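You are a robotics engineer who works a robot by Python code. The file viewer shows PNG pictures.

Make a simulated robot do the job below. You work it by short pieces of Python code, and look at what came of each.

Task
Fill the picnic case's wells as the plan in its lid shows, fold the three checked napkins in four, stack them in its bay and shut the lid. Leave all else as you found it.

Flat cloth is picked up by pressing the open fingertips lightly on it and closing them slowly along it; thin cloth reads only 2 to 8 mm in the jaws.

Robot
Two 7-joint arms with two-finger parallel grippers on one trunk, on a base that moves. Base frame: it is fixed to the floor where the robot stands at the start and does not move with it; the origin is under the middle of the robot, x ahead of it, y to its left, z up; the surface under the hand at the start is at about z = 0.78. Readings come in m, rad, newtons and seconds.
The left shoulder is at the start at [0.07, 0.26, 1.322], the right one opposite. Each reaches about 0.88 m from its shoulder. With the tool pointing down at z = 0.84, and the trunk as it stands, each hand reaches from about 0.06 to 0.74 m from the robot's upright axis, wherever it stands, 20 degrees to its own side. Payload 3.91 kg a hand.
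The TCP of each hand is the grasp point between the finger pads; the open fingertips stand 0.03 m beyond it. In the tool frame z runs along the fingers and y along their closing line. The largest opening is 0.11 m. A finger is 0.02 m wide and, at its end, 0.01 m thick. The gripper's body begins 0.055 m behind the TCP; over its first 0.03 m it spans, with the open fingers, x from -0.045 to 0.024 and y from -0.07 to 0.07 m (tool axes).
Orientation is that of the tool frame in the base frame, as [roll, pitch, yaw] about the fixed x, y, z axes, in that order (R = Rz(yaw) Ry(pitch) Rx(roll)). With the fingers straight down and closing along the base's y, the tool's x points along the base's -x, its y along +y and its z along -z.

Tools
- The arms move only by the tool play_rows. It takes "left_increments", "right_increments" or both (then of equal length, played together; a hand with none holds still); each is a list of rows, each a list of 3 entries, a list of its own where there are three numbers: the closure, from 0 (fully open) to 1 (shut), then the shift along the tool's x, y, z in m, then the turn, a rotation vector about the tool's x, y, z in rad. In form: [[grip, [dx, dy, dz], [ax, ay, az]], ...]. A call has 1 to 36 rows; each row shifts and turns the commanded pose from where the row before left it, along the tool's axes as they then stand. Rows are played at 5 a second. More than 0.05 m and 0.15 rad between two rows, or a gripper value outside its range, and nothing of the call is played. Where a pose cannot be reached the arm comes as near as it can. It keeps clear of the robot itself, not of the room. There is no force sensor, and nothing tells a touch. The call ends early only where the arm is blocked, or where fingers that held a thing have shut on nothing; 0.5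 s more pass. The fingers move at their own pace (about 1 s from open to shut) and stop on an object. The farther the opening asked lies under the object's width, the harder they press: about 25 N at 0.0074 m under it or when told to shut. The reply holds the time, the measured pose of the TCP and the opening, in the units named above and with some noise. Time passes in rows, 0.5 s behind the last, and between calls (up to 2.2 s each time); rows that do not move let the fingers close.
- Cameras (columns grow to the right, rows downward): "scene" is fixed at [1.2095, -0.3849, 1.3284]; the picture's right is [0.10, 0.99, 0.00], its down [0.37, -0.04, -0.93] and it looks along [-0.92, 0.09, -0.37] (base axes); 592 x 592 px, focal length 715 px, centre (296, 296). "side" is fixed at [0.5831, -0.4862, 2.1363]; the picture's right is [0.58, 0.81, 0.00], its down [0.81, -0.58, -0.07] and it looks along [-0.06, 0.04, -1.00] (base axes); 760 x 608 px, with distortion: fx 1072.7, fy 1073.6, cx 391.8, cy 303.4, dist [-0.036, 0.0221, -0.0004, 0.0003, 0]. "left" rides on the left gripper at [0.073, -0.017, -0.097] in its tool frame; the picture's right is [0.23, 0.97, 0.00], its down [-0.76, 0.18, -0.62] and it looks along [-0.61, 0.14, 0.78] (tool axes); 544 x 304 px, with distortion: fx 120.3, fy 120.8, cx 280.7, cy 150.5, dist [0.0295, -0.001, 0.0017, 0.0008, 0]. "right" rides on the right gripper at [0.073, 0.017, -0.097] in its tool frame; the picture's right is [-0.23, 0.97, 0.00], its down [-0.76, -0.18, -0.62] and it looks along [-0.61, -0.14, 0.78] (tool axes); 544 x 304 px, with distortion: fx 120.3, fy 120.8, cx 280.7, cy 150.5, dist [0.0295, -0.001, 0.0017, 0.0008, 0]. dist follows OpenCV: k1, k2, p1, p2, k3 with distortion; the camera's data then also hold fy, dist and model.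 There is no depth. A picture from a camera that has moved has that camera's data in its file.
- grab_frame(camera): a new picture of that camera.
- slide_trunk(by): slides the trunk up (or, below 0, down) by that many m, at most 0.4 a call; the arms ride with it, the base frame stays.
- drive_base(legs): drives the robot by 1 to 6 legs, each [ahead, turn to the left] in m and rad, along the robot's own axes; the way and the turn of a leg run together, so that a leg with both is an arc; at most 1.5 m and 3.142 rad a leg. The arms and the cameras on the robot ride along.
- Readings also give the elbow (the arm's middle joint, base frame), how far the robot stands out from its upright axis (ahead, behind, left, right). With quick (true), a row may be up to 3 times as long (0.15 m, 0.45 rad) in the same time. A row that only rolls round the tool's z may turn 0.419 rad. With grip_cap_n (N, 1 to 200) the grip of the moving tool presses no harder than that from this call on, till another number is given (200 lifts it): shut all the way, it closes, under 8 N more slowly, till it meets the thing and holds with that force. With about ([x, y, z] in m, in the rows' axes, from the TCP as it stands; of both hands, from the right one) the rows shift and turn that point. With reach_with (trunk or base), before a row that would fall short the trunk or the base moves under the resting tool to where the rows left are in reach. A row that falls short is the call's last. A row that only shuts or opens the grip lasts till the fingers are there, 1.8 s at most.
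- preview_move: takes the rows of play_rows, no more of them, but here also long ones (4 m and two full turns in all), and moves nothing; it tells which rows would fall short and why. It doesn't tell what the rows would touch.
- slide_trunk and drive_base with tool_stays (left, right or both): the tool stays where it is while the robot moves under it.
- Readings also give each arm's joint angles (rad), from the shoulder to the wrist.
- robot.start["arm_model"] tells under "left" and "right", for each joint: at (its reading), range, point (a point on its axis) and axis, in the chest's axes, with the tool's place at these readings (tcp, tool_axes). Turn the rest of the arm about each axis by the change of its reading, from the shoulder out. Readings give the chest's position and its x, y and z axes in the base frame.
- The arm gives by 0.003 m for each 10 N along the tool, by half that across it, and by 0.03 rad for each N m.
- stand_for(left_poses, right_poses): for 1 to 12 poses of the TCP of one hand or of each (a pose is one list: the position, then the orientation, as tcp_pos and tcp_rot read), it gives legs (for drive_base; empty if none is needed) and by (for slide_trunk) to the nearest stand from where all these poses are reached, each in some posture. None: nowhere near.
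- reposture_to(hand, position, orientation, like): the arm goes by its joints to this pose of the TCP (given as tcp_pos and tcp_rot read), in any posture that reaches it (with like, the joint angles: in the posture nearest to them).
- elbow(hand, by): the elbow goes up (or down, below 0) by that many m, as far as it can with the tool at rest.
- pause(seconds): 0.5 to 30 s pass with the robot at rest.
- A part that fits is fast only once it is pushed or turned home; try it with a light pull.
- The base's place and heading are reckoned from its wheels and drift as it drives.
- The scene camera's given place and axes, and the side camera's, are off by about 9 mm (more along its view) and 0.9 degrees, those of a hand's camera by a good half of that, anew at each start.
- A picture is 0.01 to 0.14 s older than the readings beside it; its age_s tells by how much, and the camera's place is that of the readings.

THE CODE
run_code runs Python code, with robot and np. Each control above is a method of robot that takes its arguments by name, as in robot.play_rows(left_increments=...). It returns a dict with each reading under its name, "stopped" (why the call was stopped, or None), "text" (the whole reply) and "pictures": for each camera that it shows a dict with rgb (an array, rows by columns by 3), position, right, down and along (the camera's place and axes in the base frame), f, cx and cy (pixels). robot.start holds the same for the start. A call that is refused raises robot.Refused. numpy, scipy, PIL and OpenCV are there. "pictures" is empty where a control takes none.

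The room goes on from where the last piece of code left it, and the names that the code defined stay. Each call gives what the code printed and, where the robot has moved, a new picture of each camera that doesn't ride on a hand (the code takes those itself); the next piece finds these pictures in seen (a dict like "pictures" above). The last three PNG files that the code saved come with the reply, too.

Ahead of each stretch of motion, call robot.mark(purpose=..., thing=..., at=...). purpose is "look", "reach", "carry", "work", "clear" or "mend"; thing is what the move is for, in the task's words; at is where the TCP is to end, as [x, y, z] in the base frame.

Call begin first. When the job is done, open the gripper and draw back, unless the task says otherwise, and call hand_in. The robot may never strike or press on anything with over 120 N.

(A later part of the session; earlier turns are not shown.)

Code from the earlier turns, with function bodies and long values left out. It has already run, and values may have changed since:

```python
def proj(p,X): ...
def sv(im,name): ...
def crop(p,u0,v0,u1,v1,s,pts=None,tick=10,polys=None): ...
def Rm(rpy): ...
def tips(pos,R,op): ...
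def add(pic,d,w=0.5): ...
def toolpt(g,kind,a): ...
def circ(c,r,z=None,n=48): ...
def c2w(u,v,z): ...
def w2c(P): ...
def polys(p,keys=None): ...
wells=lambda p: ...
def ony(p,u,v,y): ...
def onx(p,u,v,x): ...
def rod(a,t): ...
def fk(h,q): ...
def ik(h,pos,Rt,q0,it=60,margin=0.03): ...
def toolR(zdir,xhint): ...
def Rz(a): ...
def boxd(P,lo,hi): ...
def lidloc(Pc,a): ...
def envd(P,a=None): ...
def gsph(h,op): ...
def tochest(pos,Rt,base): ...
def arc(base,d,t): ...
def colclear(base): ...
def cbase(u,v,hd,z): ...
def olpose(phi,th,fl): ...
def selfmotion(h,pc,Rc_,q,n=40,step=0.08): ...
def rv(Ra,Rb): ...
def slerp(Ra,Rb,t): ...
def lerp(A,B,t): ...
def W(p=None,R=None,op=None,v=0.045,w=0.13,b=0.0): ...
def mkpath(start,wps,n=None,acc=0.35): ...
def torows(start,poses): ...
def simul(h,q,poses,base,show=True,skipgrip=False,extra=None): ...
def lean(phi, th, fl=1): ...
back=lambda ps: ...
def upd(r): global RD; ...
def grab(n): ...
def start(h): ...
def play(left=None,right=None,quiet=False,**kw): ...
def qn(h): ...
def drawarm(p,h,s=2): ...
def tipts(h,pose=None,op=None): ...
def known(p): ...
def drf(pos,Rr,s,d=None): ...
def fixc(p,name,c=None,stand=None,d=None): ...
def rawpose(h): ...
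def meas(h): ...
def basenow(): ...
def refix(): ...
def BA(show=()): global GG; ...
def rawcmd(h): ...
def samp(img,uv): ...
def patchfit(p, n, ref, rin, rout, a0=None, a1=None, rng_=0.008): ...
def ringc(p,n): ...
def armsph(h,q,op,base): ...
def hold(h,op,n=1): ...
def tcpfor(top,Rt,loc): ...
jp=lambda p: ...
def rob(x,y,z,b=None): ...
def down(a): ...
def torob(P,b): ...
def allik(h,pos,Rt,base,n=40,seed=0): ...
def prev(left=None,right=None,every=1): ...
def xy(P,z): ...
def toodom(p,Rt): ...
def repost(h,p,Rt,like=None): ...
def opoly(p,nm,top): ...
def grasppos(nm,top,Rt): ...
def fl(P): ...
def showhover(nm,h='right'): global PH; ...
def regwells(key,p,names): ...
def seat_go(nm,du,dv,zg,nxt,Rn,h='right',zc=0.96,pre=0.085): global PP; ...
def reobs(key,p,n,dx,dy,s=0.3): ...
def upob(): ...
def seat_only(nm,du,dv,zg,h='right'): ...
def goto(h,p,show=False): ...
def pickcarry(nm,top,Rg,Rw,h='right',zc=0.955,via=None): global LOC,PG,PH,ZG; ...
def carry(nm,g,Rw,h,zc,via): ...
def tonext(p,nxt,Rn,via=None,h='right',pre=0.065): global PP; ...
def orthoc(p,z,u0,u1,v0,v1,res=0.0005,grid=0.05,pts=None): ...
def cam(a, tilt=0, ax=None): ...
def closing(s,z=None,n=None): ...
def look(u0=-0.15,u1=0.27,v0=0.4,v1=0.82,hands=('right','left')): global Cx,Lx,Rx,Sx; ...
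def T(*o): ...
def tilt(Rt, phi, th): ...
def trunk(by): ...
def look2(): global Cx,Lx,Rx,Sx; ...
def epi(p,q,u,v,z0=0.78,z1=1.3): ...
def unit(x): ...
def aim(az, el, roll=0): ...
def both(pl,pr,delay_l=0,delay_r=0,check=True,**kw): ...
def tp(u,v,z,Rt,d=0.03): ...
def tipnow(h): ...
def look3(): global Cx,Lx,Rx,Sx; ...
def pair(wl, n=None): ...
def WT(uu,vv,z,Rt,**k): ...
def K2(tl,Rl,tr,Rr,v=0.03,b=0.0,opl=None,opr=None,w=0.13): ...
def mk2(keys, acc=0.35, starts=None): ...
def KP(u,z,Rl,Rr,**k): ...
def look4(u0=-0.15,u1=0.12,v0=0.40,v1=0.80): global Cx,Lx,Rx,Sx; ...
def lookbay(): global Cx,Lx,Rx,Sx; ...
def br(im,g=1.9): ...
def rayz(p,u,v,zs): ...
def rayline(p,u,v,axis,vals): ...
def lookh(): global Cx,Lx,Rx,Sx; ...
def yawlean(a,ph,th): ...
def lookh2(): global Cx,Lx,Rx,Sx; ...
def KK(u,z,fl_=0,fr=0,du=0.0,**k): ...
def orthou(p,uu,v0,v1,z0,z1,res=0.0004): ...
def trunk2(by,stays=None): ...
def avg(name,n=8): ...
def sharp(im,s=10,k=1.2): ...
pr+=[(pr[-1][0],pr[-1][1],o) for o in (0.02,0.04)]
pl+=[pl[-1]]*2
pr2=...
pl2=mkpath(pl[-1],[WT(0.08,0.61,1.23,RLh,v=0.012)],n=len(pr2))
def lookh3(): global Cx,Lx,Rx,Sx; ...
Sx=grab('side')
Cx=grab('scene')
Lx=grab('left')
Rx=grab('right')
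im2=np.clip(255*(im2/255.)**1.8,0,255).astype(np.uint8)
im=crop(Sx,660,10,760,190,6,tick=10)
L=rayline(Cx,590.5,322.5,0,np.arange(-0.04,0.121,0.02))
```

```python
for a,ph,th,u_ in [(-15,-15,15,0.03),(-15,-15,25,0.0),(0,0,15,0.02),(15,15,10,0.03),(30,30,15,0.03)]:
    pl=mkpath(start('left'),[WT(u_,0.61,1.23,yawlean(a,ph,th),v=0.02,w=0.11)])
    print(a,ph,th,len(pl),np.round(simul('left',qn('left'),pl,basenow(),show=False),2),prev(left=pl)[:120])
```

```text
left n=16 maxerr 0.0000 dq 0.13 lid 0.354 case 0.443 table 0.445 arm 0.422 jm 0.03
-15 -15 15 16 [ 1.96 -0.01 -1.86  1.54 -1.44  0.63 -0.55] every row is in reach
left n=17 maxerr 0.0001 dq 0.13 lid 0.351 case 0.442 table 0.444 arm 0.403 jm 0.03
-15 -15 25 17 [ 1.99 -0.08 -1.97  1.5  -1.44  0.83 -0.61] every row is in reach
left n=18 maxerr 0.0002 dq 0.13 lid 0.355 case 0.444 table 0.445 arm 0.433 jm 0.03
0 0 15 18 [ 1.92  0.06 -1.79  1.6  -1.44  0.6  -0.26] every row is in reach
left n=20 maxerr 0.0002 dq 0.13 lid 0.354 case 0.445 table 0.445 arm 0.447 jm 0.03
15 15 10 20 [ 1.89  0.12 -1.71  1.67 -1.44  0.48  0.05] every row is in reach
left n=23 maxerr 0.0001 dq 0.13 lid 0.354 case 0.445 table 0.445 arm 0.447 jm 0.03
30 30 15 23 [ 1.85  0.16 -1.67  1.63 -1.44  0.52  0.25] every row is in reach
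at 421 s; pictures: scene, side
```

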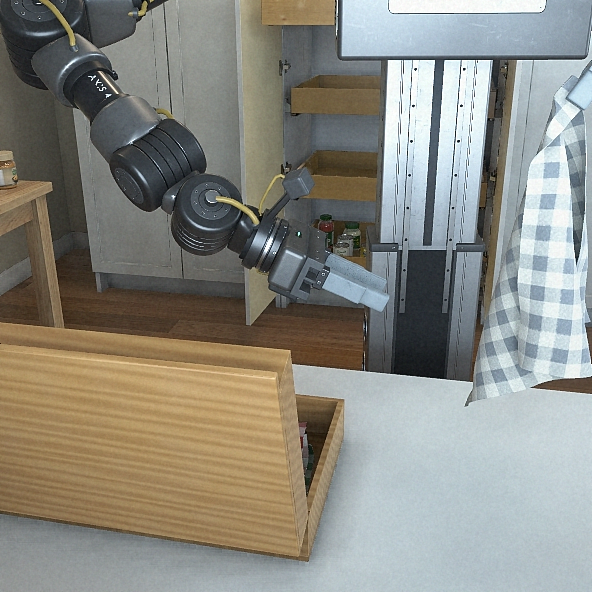

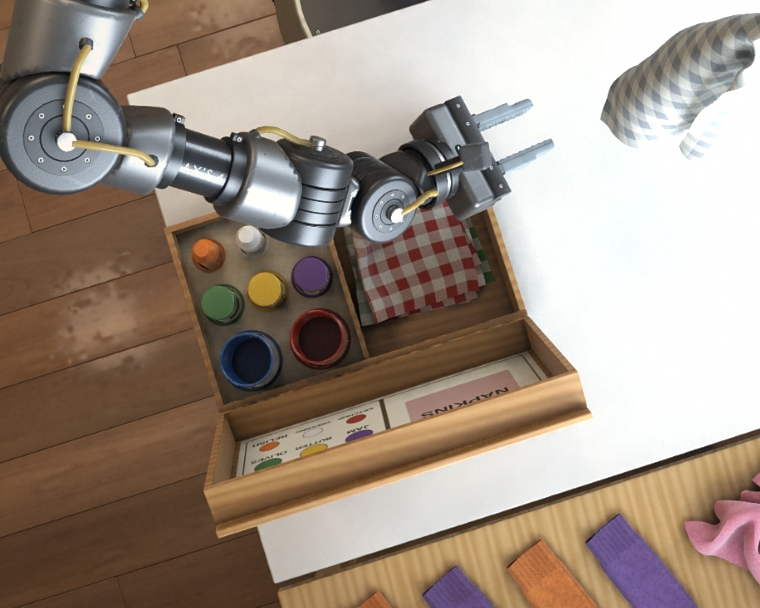

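```python
RLy=yawlean(0,0,15)
pl=mkpath(start('left'),[WT(0.03,0.60,1.23,RLy,v=0.02,w=0.11)])
robot.mark(purpose='work',thing='blue-grey checked napkin',at=fl(pl[-1][0]))
r=goto('left',pl+[pl[-1]]); lookh3()
```

```text
left n=19 maxerr 0.0002 dq 0.13 lid 0.354 case 0.439 table 0.445 arm 0.424 jm 0.03
left at [ 0.4898 -0.0545  1.2593] case [0.0391 0.5987 1.2593] err mm [ 0.9 -1.6  0.3] rot [-0.002 -0.003  0.   ] op 0.0017 q [2.035, -0.005, -1.988, 1.573, -1.211, 0.724, -0.216] elbow [-0.05  0.78  1.58] chest z 1.4249
at 425 s; pictures: scene, side, a.png, b.png
```

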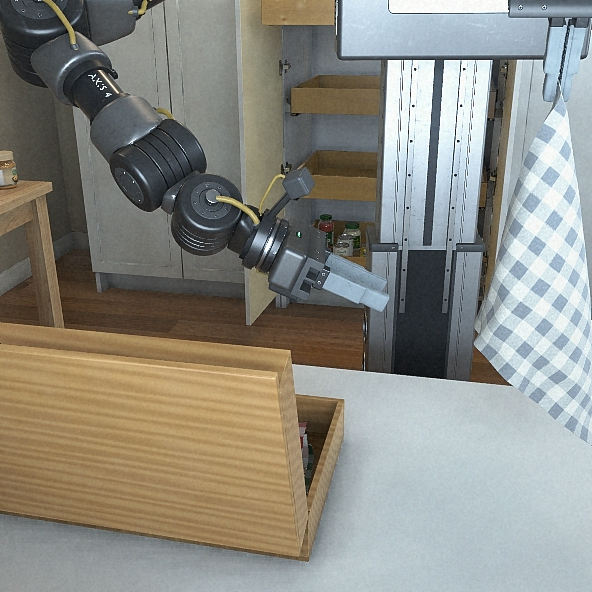

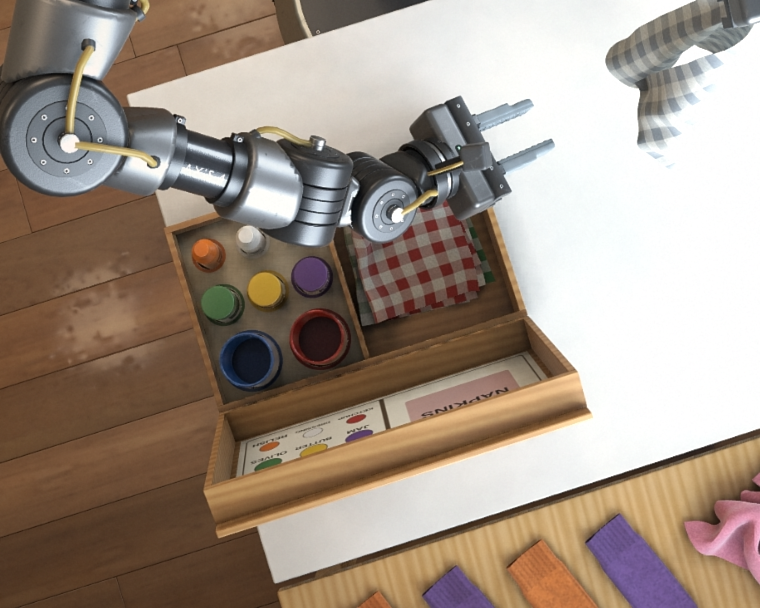

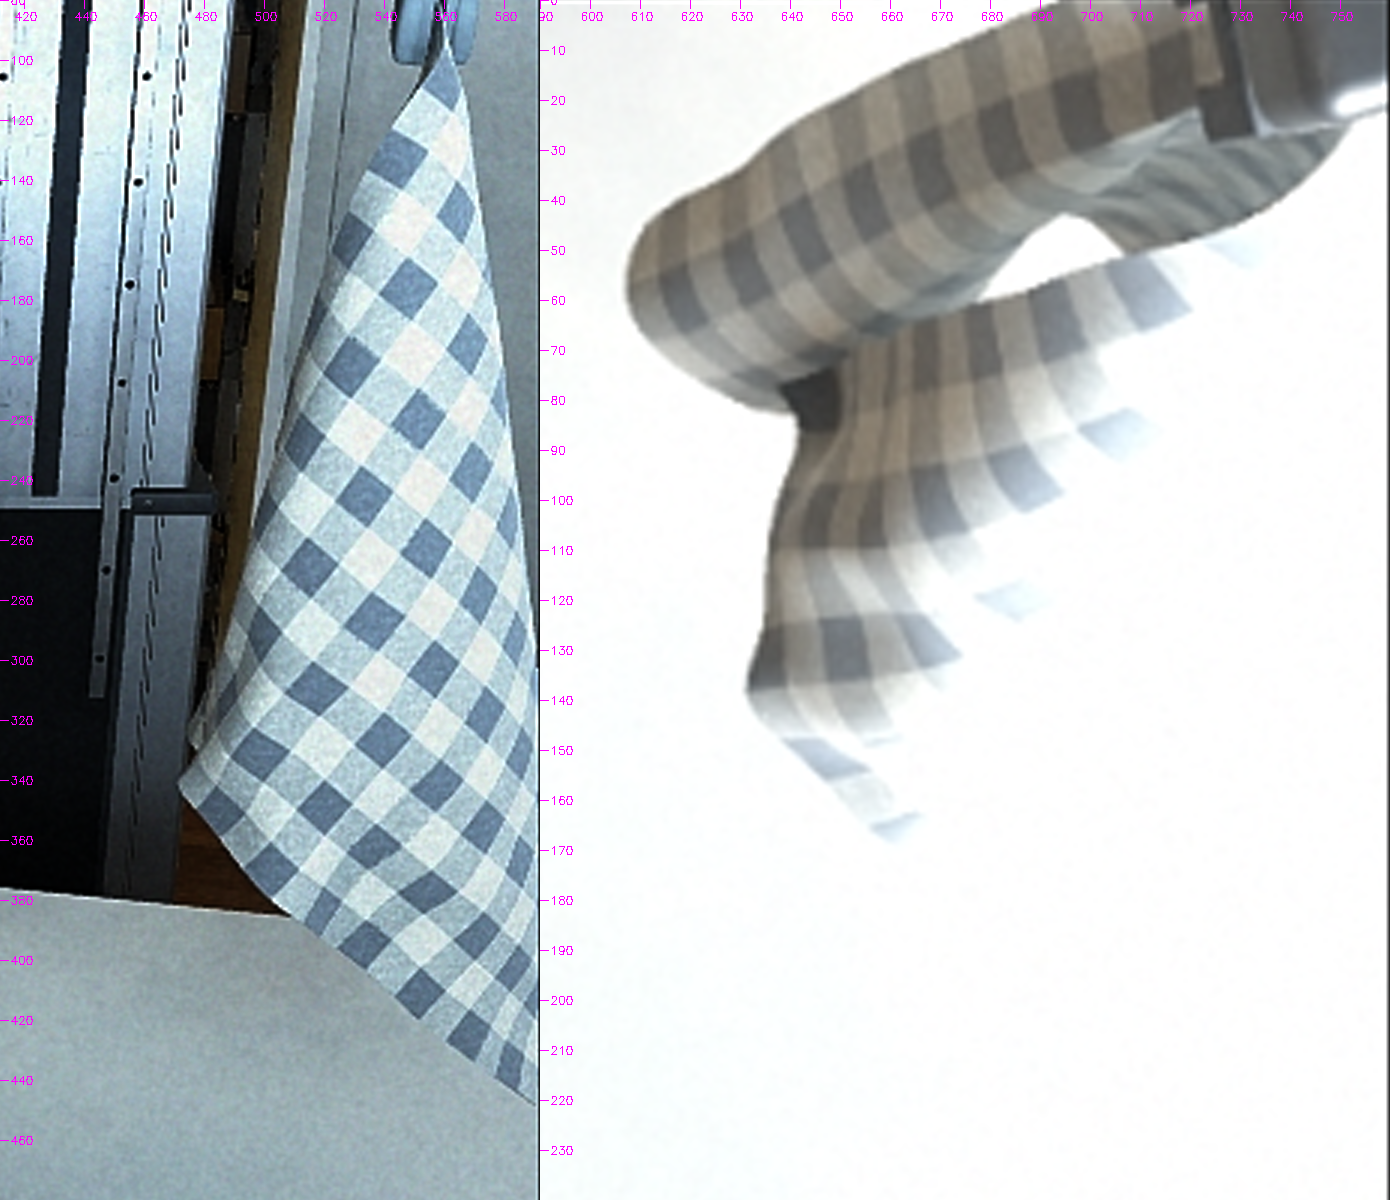

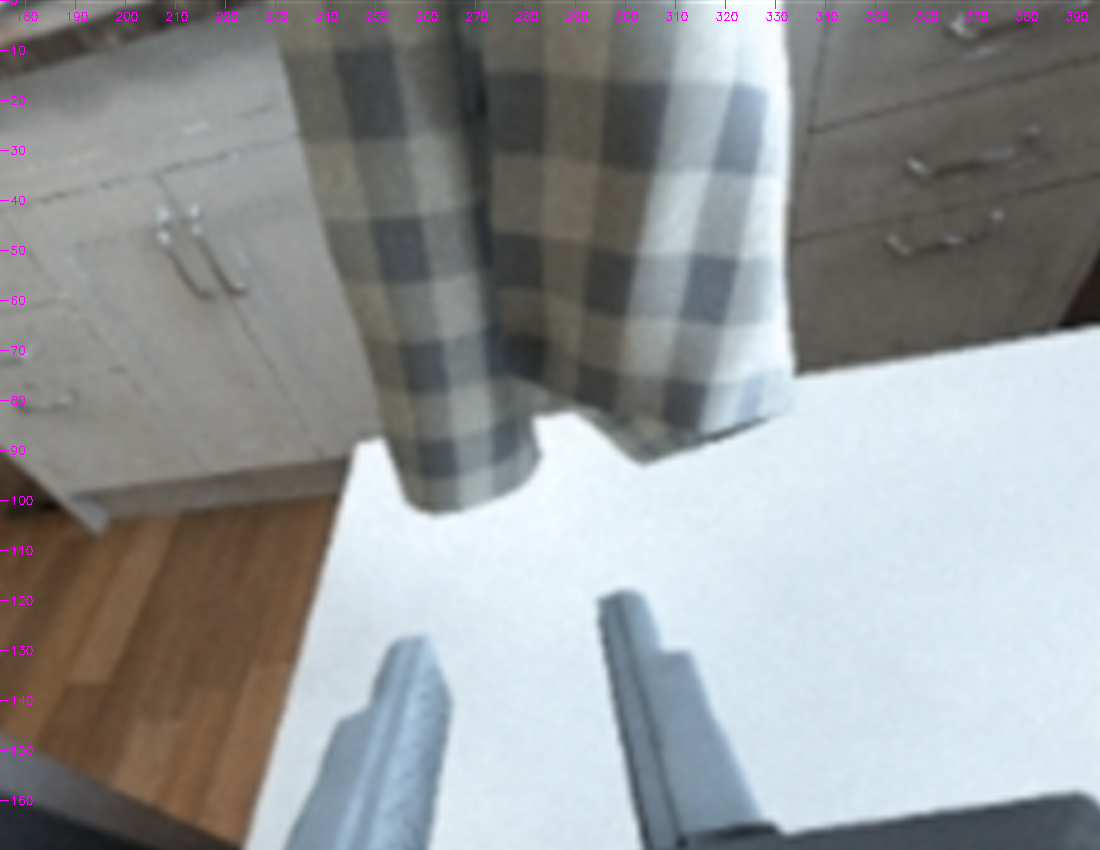

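```python
Sx=grab('side'); Cx=grab('scene'); Lx=grab('left'); Rx=grab('right')
sv(br(crop(Sx,598,25,708,145,9,tick=5),1.25),'a.png'); sv(br(crop(Rx,240,30,345,110,11,tick=5),1.3),'b.png'); sv(crop(Lx,225,60,375,180,7,tick=10),'c.png')
```

```text
at 427 s; pictures: a.png, b.png, c.png
```

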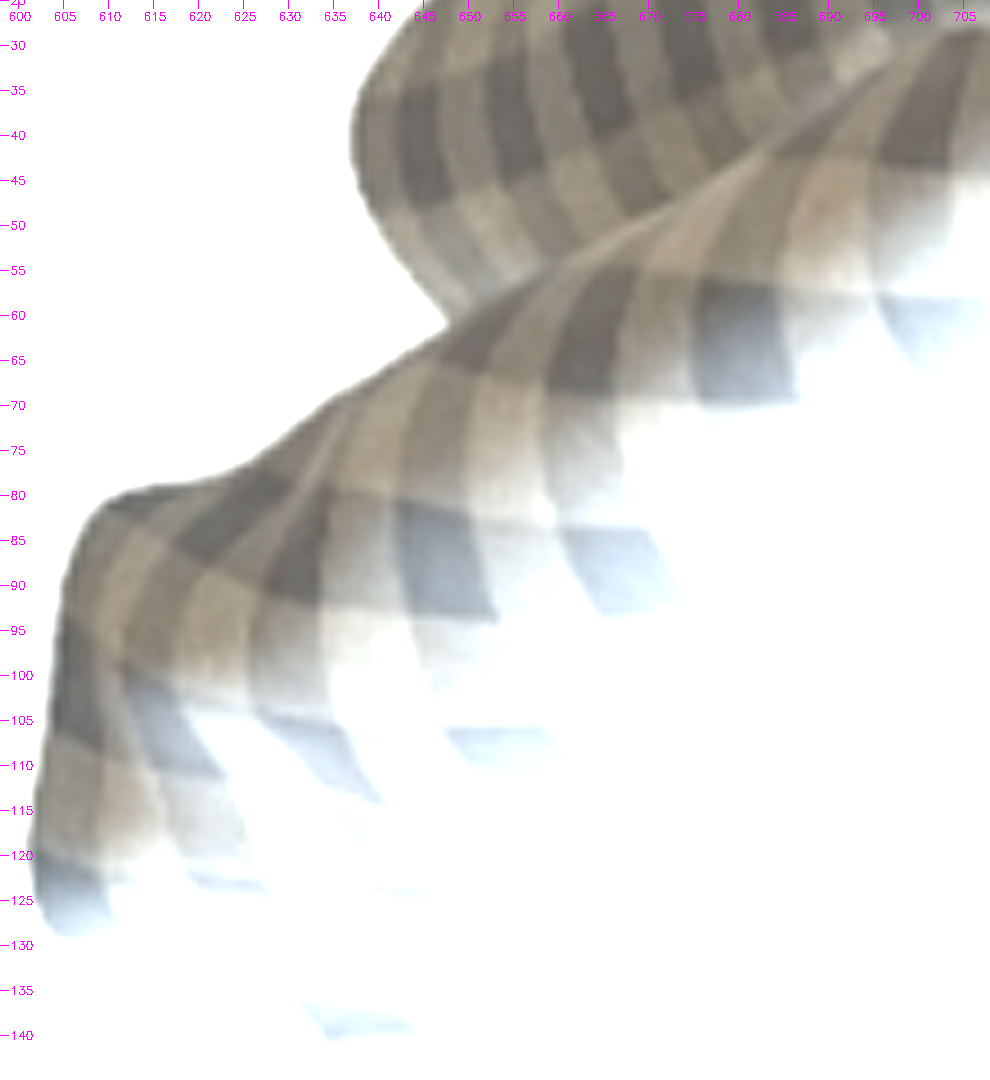

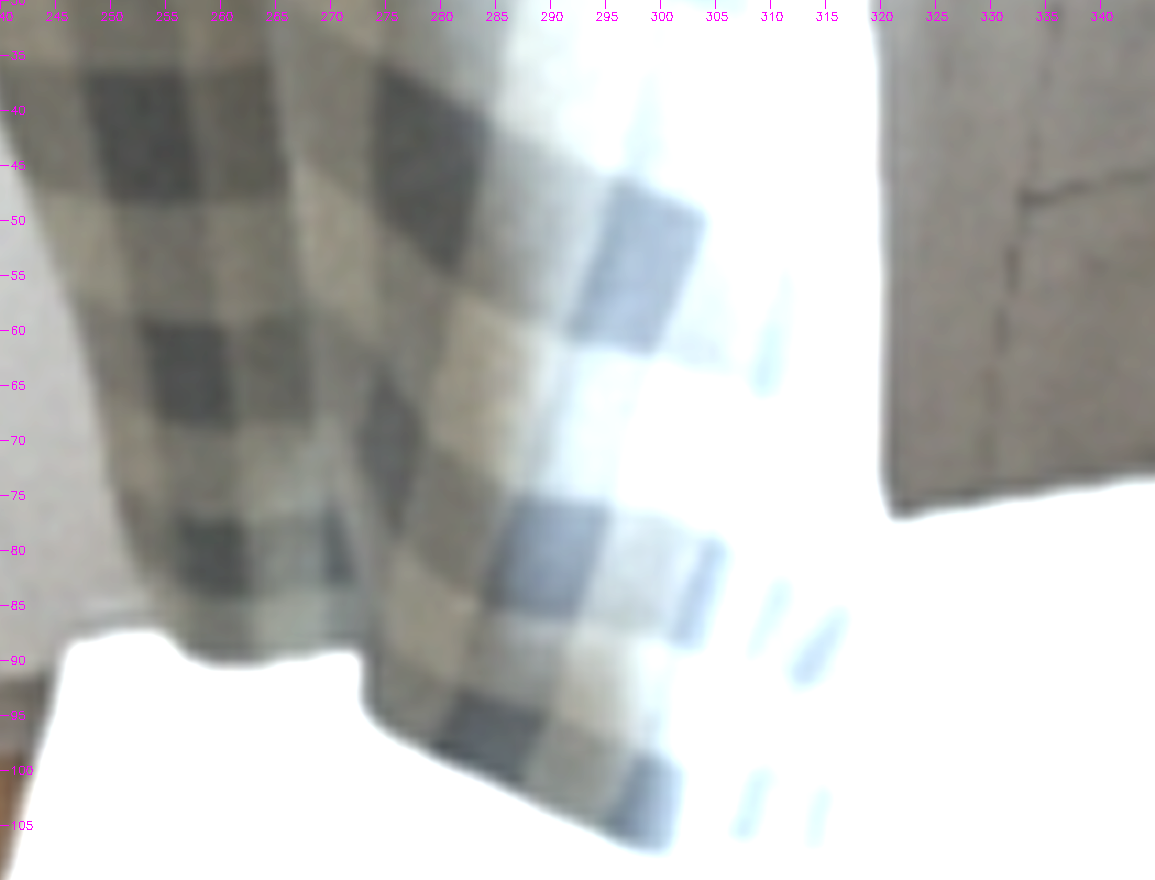

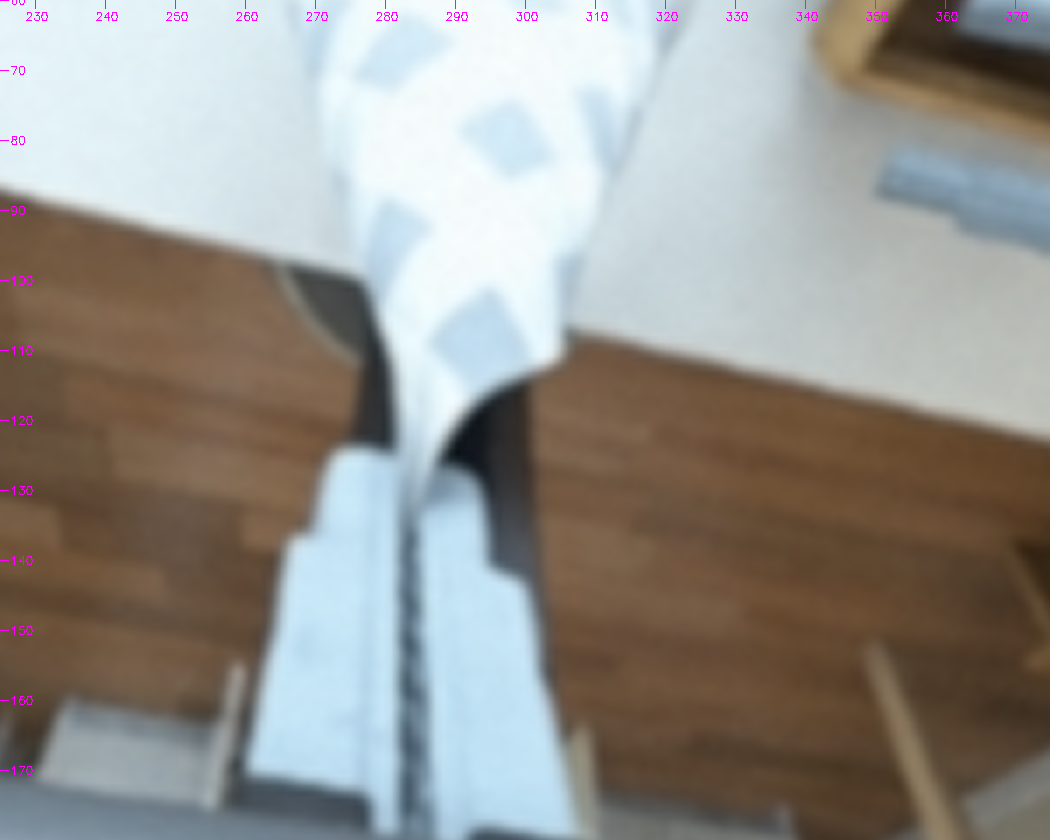

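```python
upd(robot.pause(seconds=4)); S1=grab('side'); upd(robot.pause(seconds=0.5)); lookh3()
print(np.abs(S1['rgb'][:200,580:].astype(float)-Sx['rgb'][:200,580:]).mean())
sv(np.hstack([crop(S1,590,0,760,180,4,tick=10),crop(Sx,590,0,760,180,4,tick=10)]),'c.png')
```

```text
6.893407407407407
at 434 s; pictures: scene, side, a.png, b.png, c.png
```

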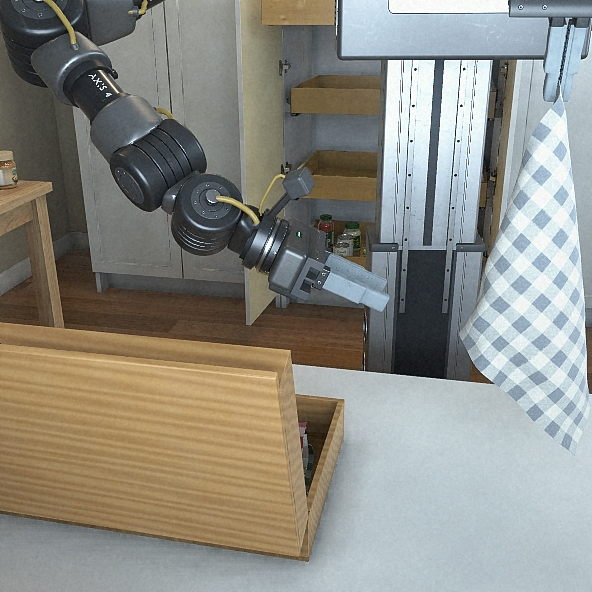

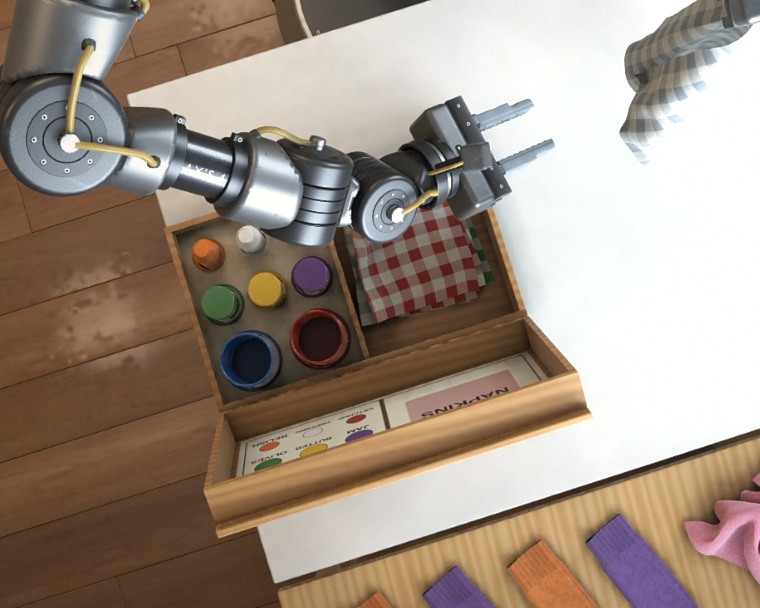

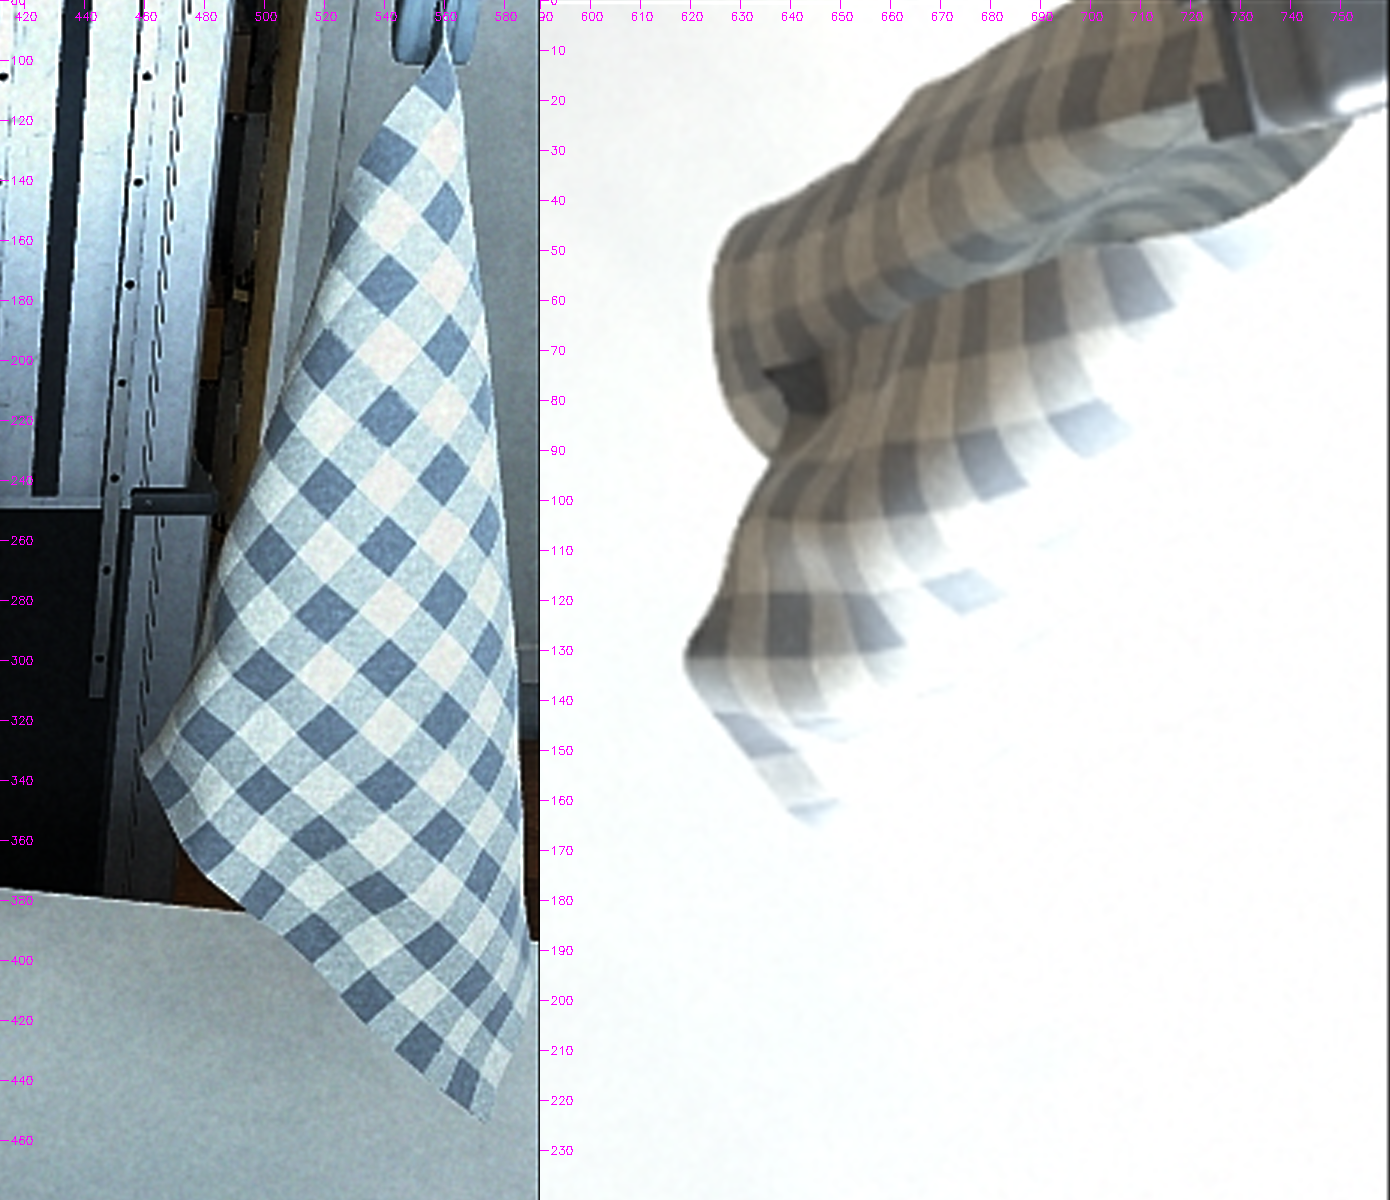

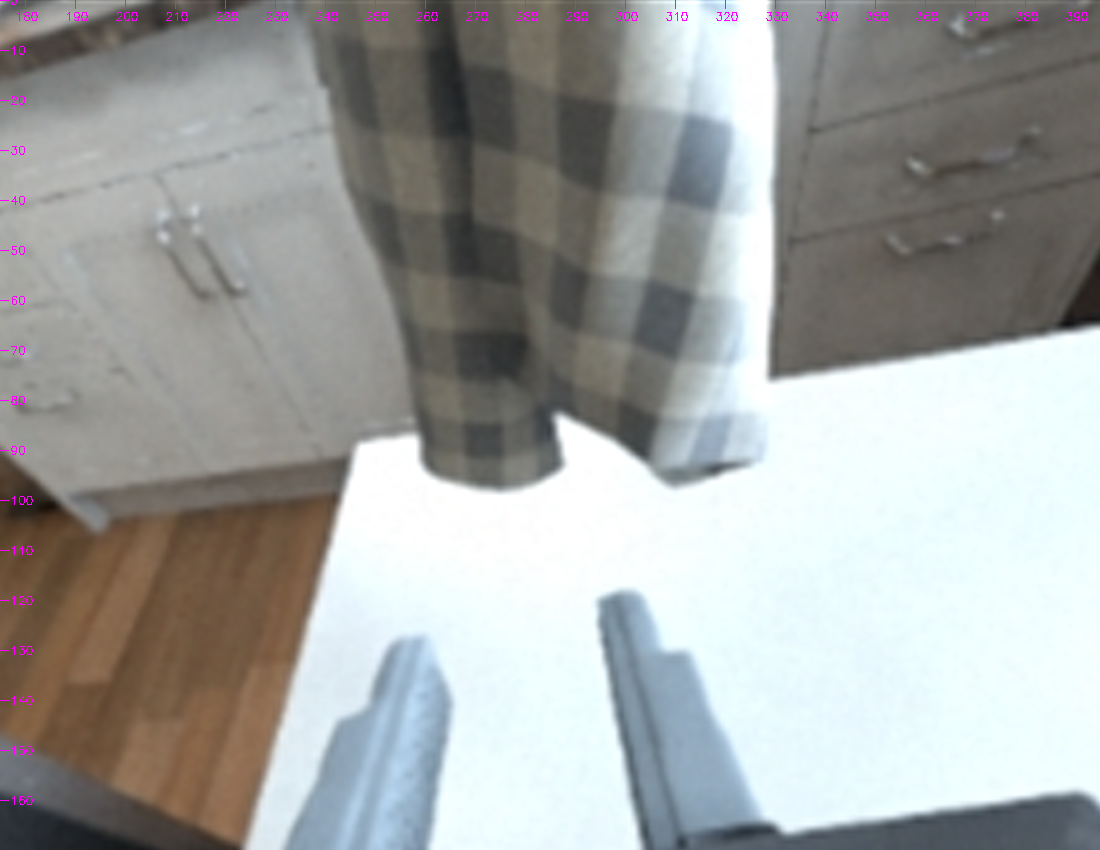

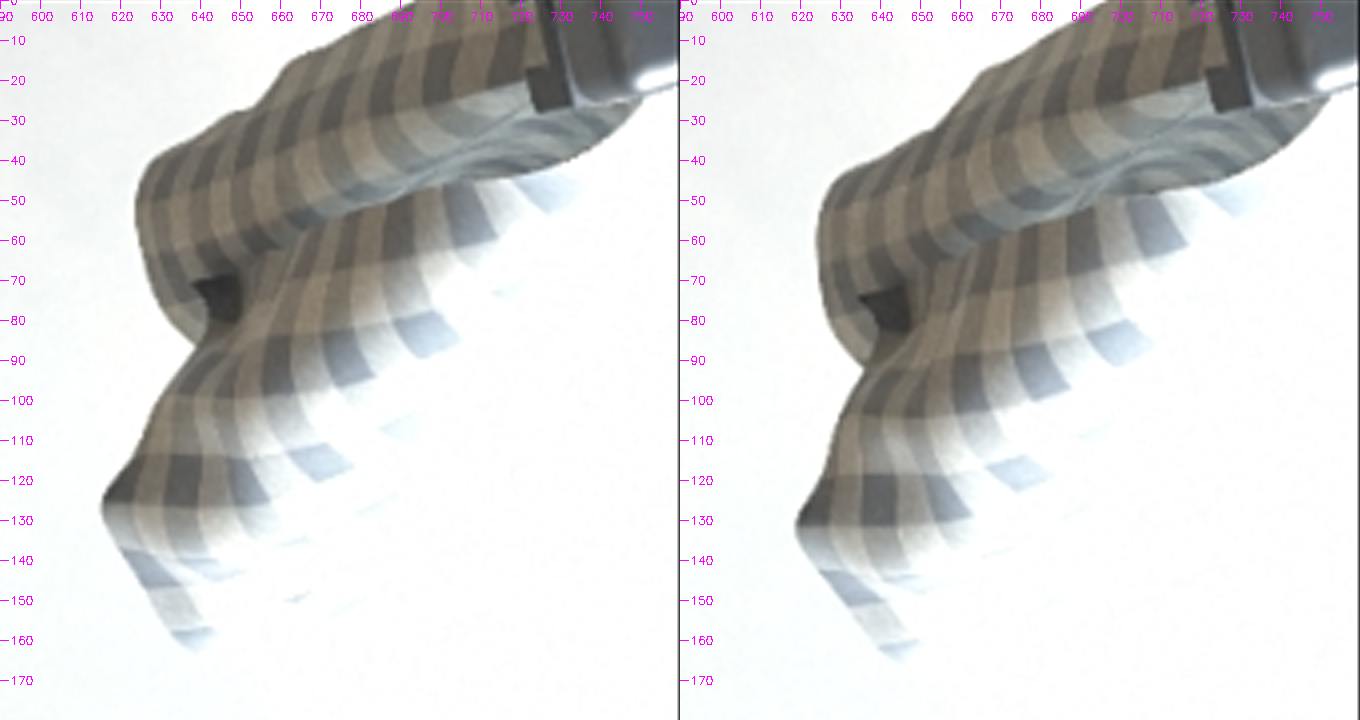

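```python
upd(robot.pause(seconds=2)); Sx=grab('side'); Rx=grab('right'); Cx=grab('scene')
sv(np.hstack([br(crop(Sx,612,30,682,120,11,tick=5),1.6),br(crop(Rx,250,35,310,110,13.2,tick=5),1.7)[:990]]),'a.png')
```

```text
at 436 s; pictures: scene, side, a.png
```

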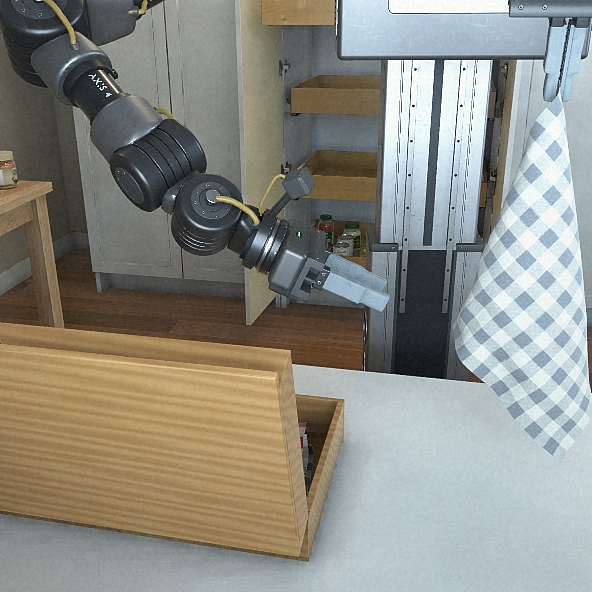

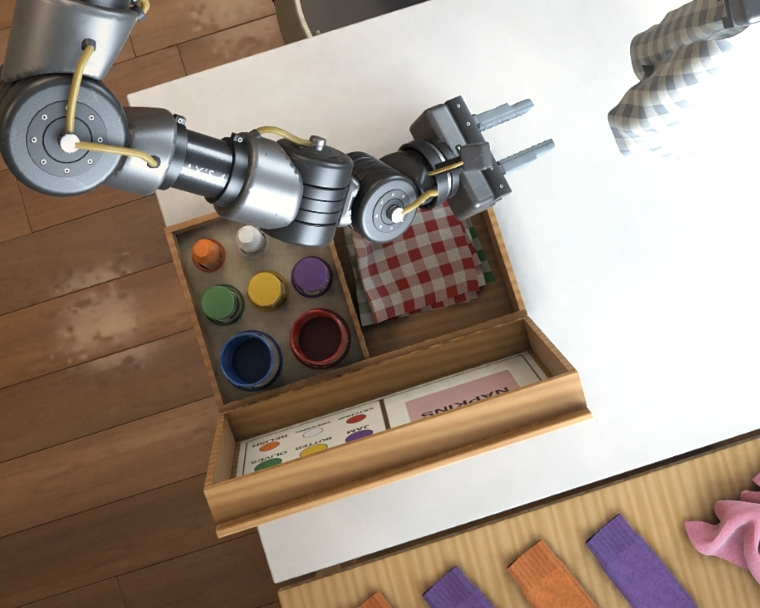

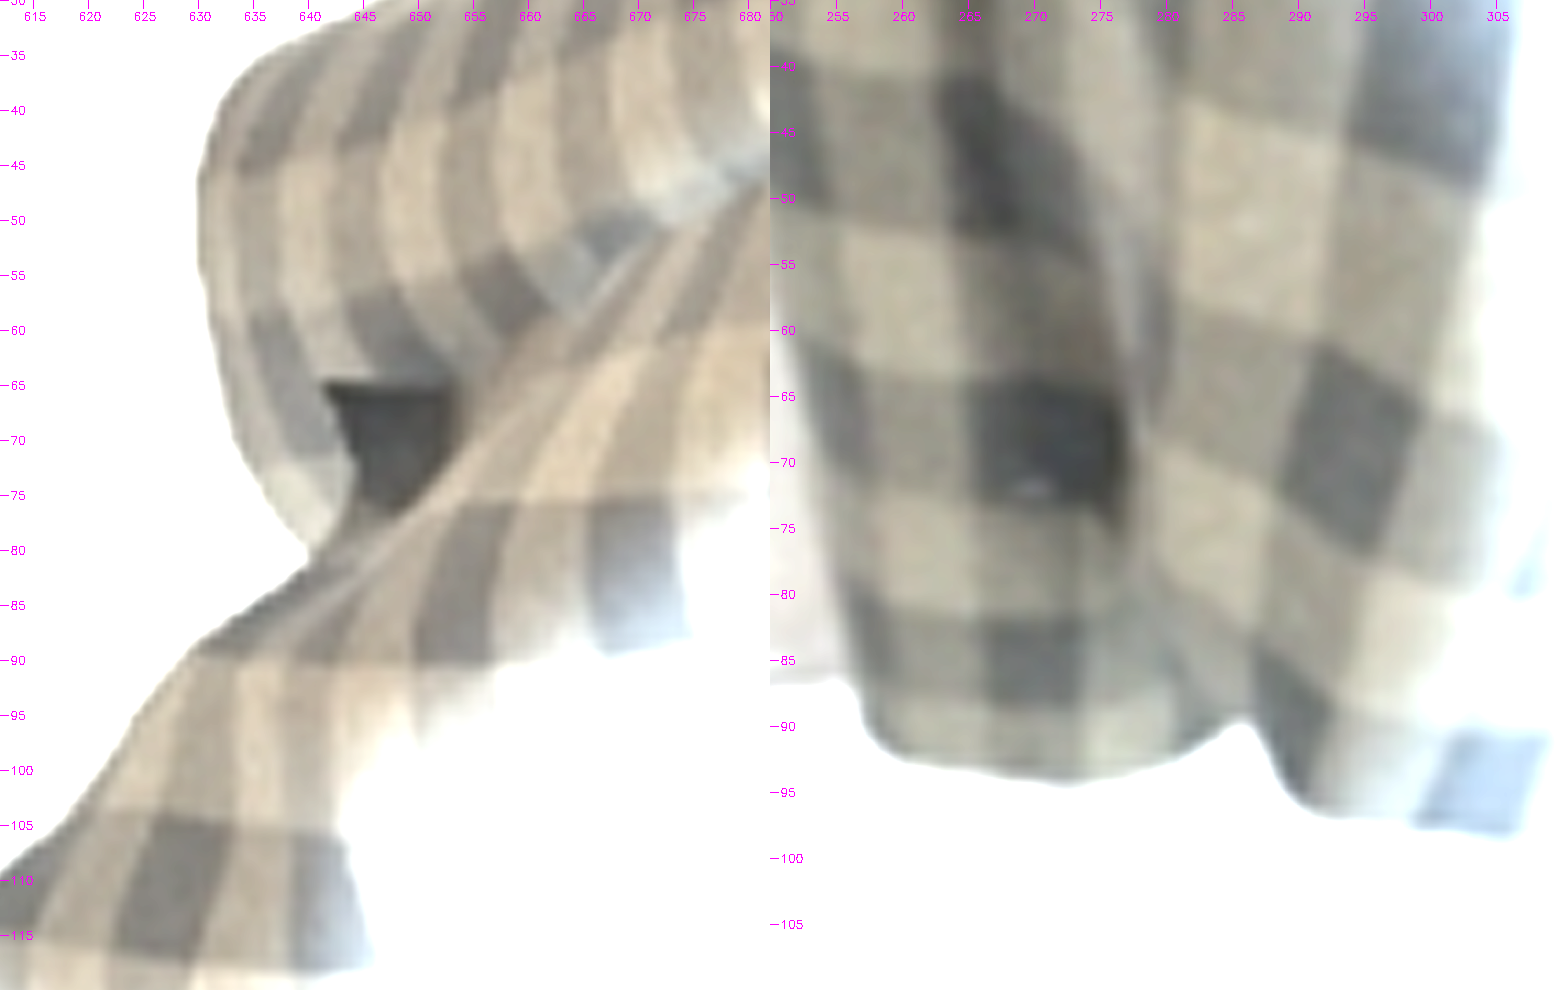

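```python
for a,ph,th,u_,v_,z_ in [(0,-90,35,0.05,0.64,1.2),(-30,-120,35,0.07,0.64,1.2),(-45,-135,35,0.08,0.64,1.2),(-45,-135,45,0.10,0.64,1.2),(-60,-150,40,0.10,0.64,1.2),(-20,-135,40,0.10,0.64,1.2),(0,-140,40,0.10,0.64,1.2)]:
    pl=mkpath(start('left'),[WT(u_,v_,z_,yawlean(a,ph,th),v=0.02,w=0.08)])
    print(a,ph,th,len(pl),np.round(simul('left',qn('left'),pl,basenow(),show=False),2),prev(left=pl)[:220])
```

```text
left n=10 maxerr 0.0025 dq 0.05 lid 0.329 case 0.420 table 0.415 arm 0.363 jm 0.03
0 -90 35 10 [ 2.06 -0.37 -2.21  1.54 -1.44  0.5  -0.13] every row is in reach
left n=13 maxerr 0.0001 dq 0.05 lid 0.339 case 0.422 table 0.415 arm 0.398 jm 0.07
-30 -120 35 13 [ 2.14 -0.33 -2.2   1.79 -1.28  0.2  -0.35] every row is in reach
left n=15 maxerr 0.0002 dq 0.06 lid 0.345 case 0.427 table 0.415 arm 0.415 jm 0.13
-45 -135 35 15 [ 2.16 -0.27 -2.2   1.91 -1.21  0.03 -0.5 ] every row is in reach
left n=17 maxerr 0.0002 dq 0.07 lid 0.327 case 0.408 table 0.414 arm 0.393 jm 0.03
-45 -135 45 17 [ 2.1  -0.37 -2.22  1.84 -1.36 -0.05 -0.46] every row is in reach
left n=18 maxerr 0.0002 dq 0.07 lid 0.345 case 0.426 table 0.414 arm 0.418 jm 0.14
-60 -150 40 18 [ 2.17 -0.26 -2.25  2.   -1.15 -0.2  -0.66] every row is in reach
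left n=13 maxerr 0.0000 dq 0.07 lid 0.334 case 0.417 table 0.414 arm 0.398 jm 0.09
-20 -135 40 13 [ 2.12 -0.32 -2.21  1.84 -1.29 -0.01 -0.09] every row is in reach
left n=13 maxerr 0.0000 dq 0.07 lid 0.331 case 0.421 table 0.414 arm 0.407 jm 0.13
0 -140 40 13 [ 2.09 -0.27 -2.17  1.88 -1.33 -0.1   0.3 ] every row is in reach
at 437 s; pictures: scene, side
```

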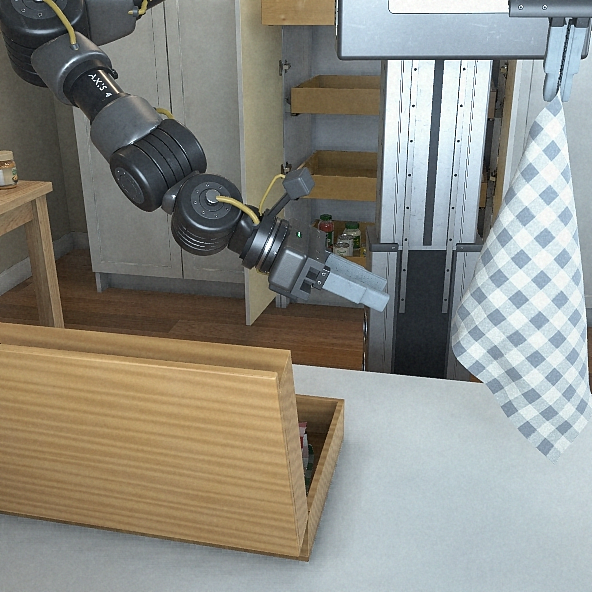

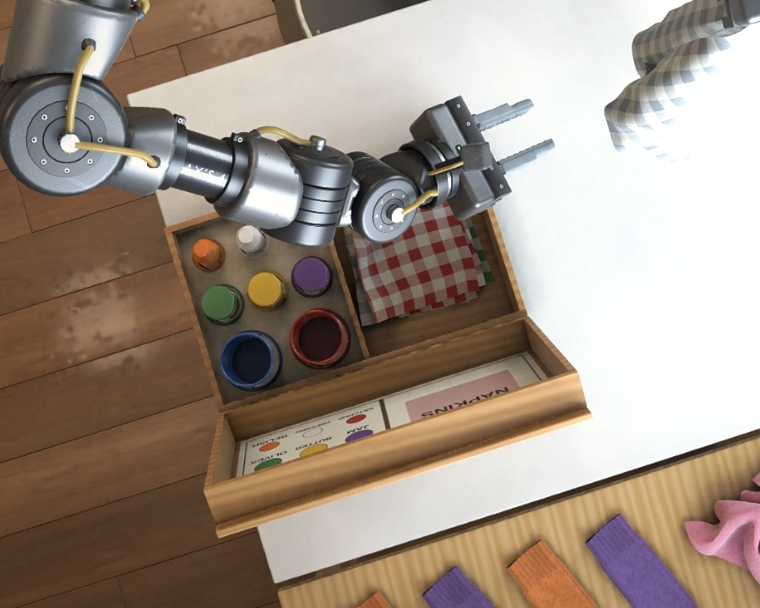

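```python
RLy=yawlean(-8,-108,38)
pl=mkpath(start('left'),[WT(0.06,0.625,1.215,RLy,v=0.02,w=0.06)])
robot.mark(purpose='work',thing='blue-grey checked napkin',at=fl(pl[-1][0]))
r=goto('left',pl); upd(robot.pause(seconds=2)); lookh3()
```

```text
left n=14 maxerr 0.0080 dq 0.06 lid 0.339 case 0.428 table 0.430 arm 0.389 jm 0.03
left hand would fall short: row 13 (row 13: the arm would meet the robot's body; short by 0.002 m and 0.052 rad; no clear posture reaches the last pose from here; it does with the tool turned by [-0.227, -0.052, -0.14] rad about the base axes; with reach_with the robot looks for a place from which the rows are in reach)
at 439 s; pictures: scene, side, a.png, b.png
```

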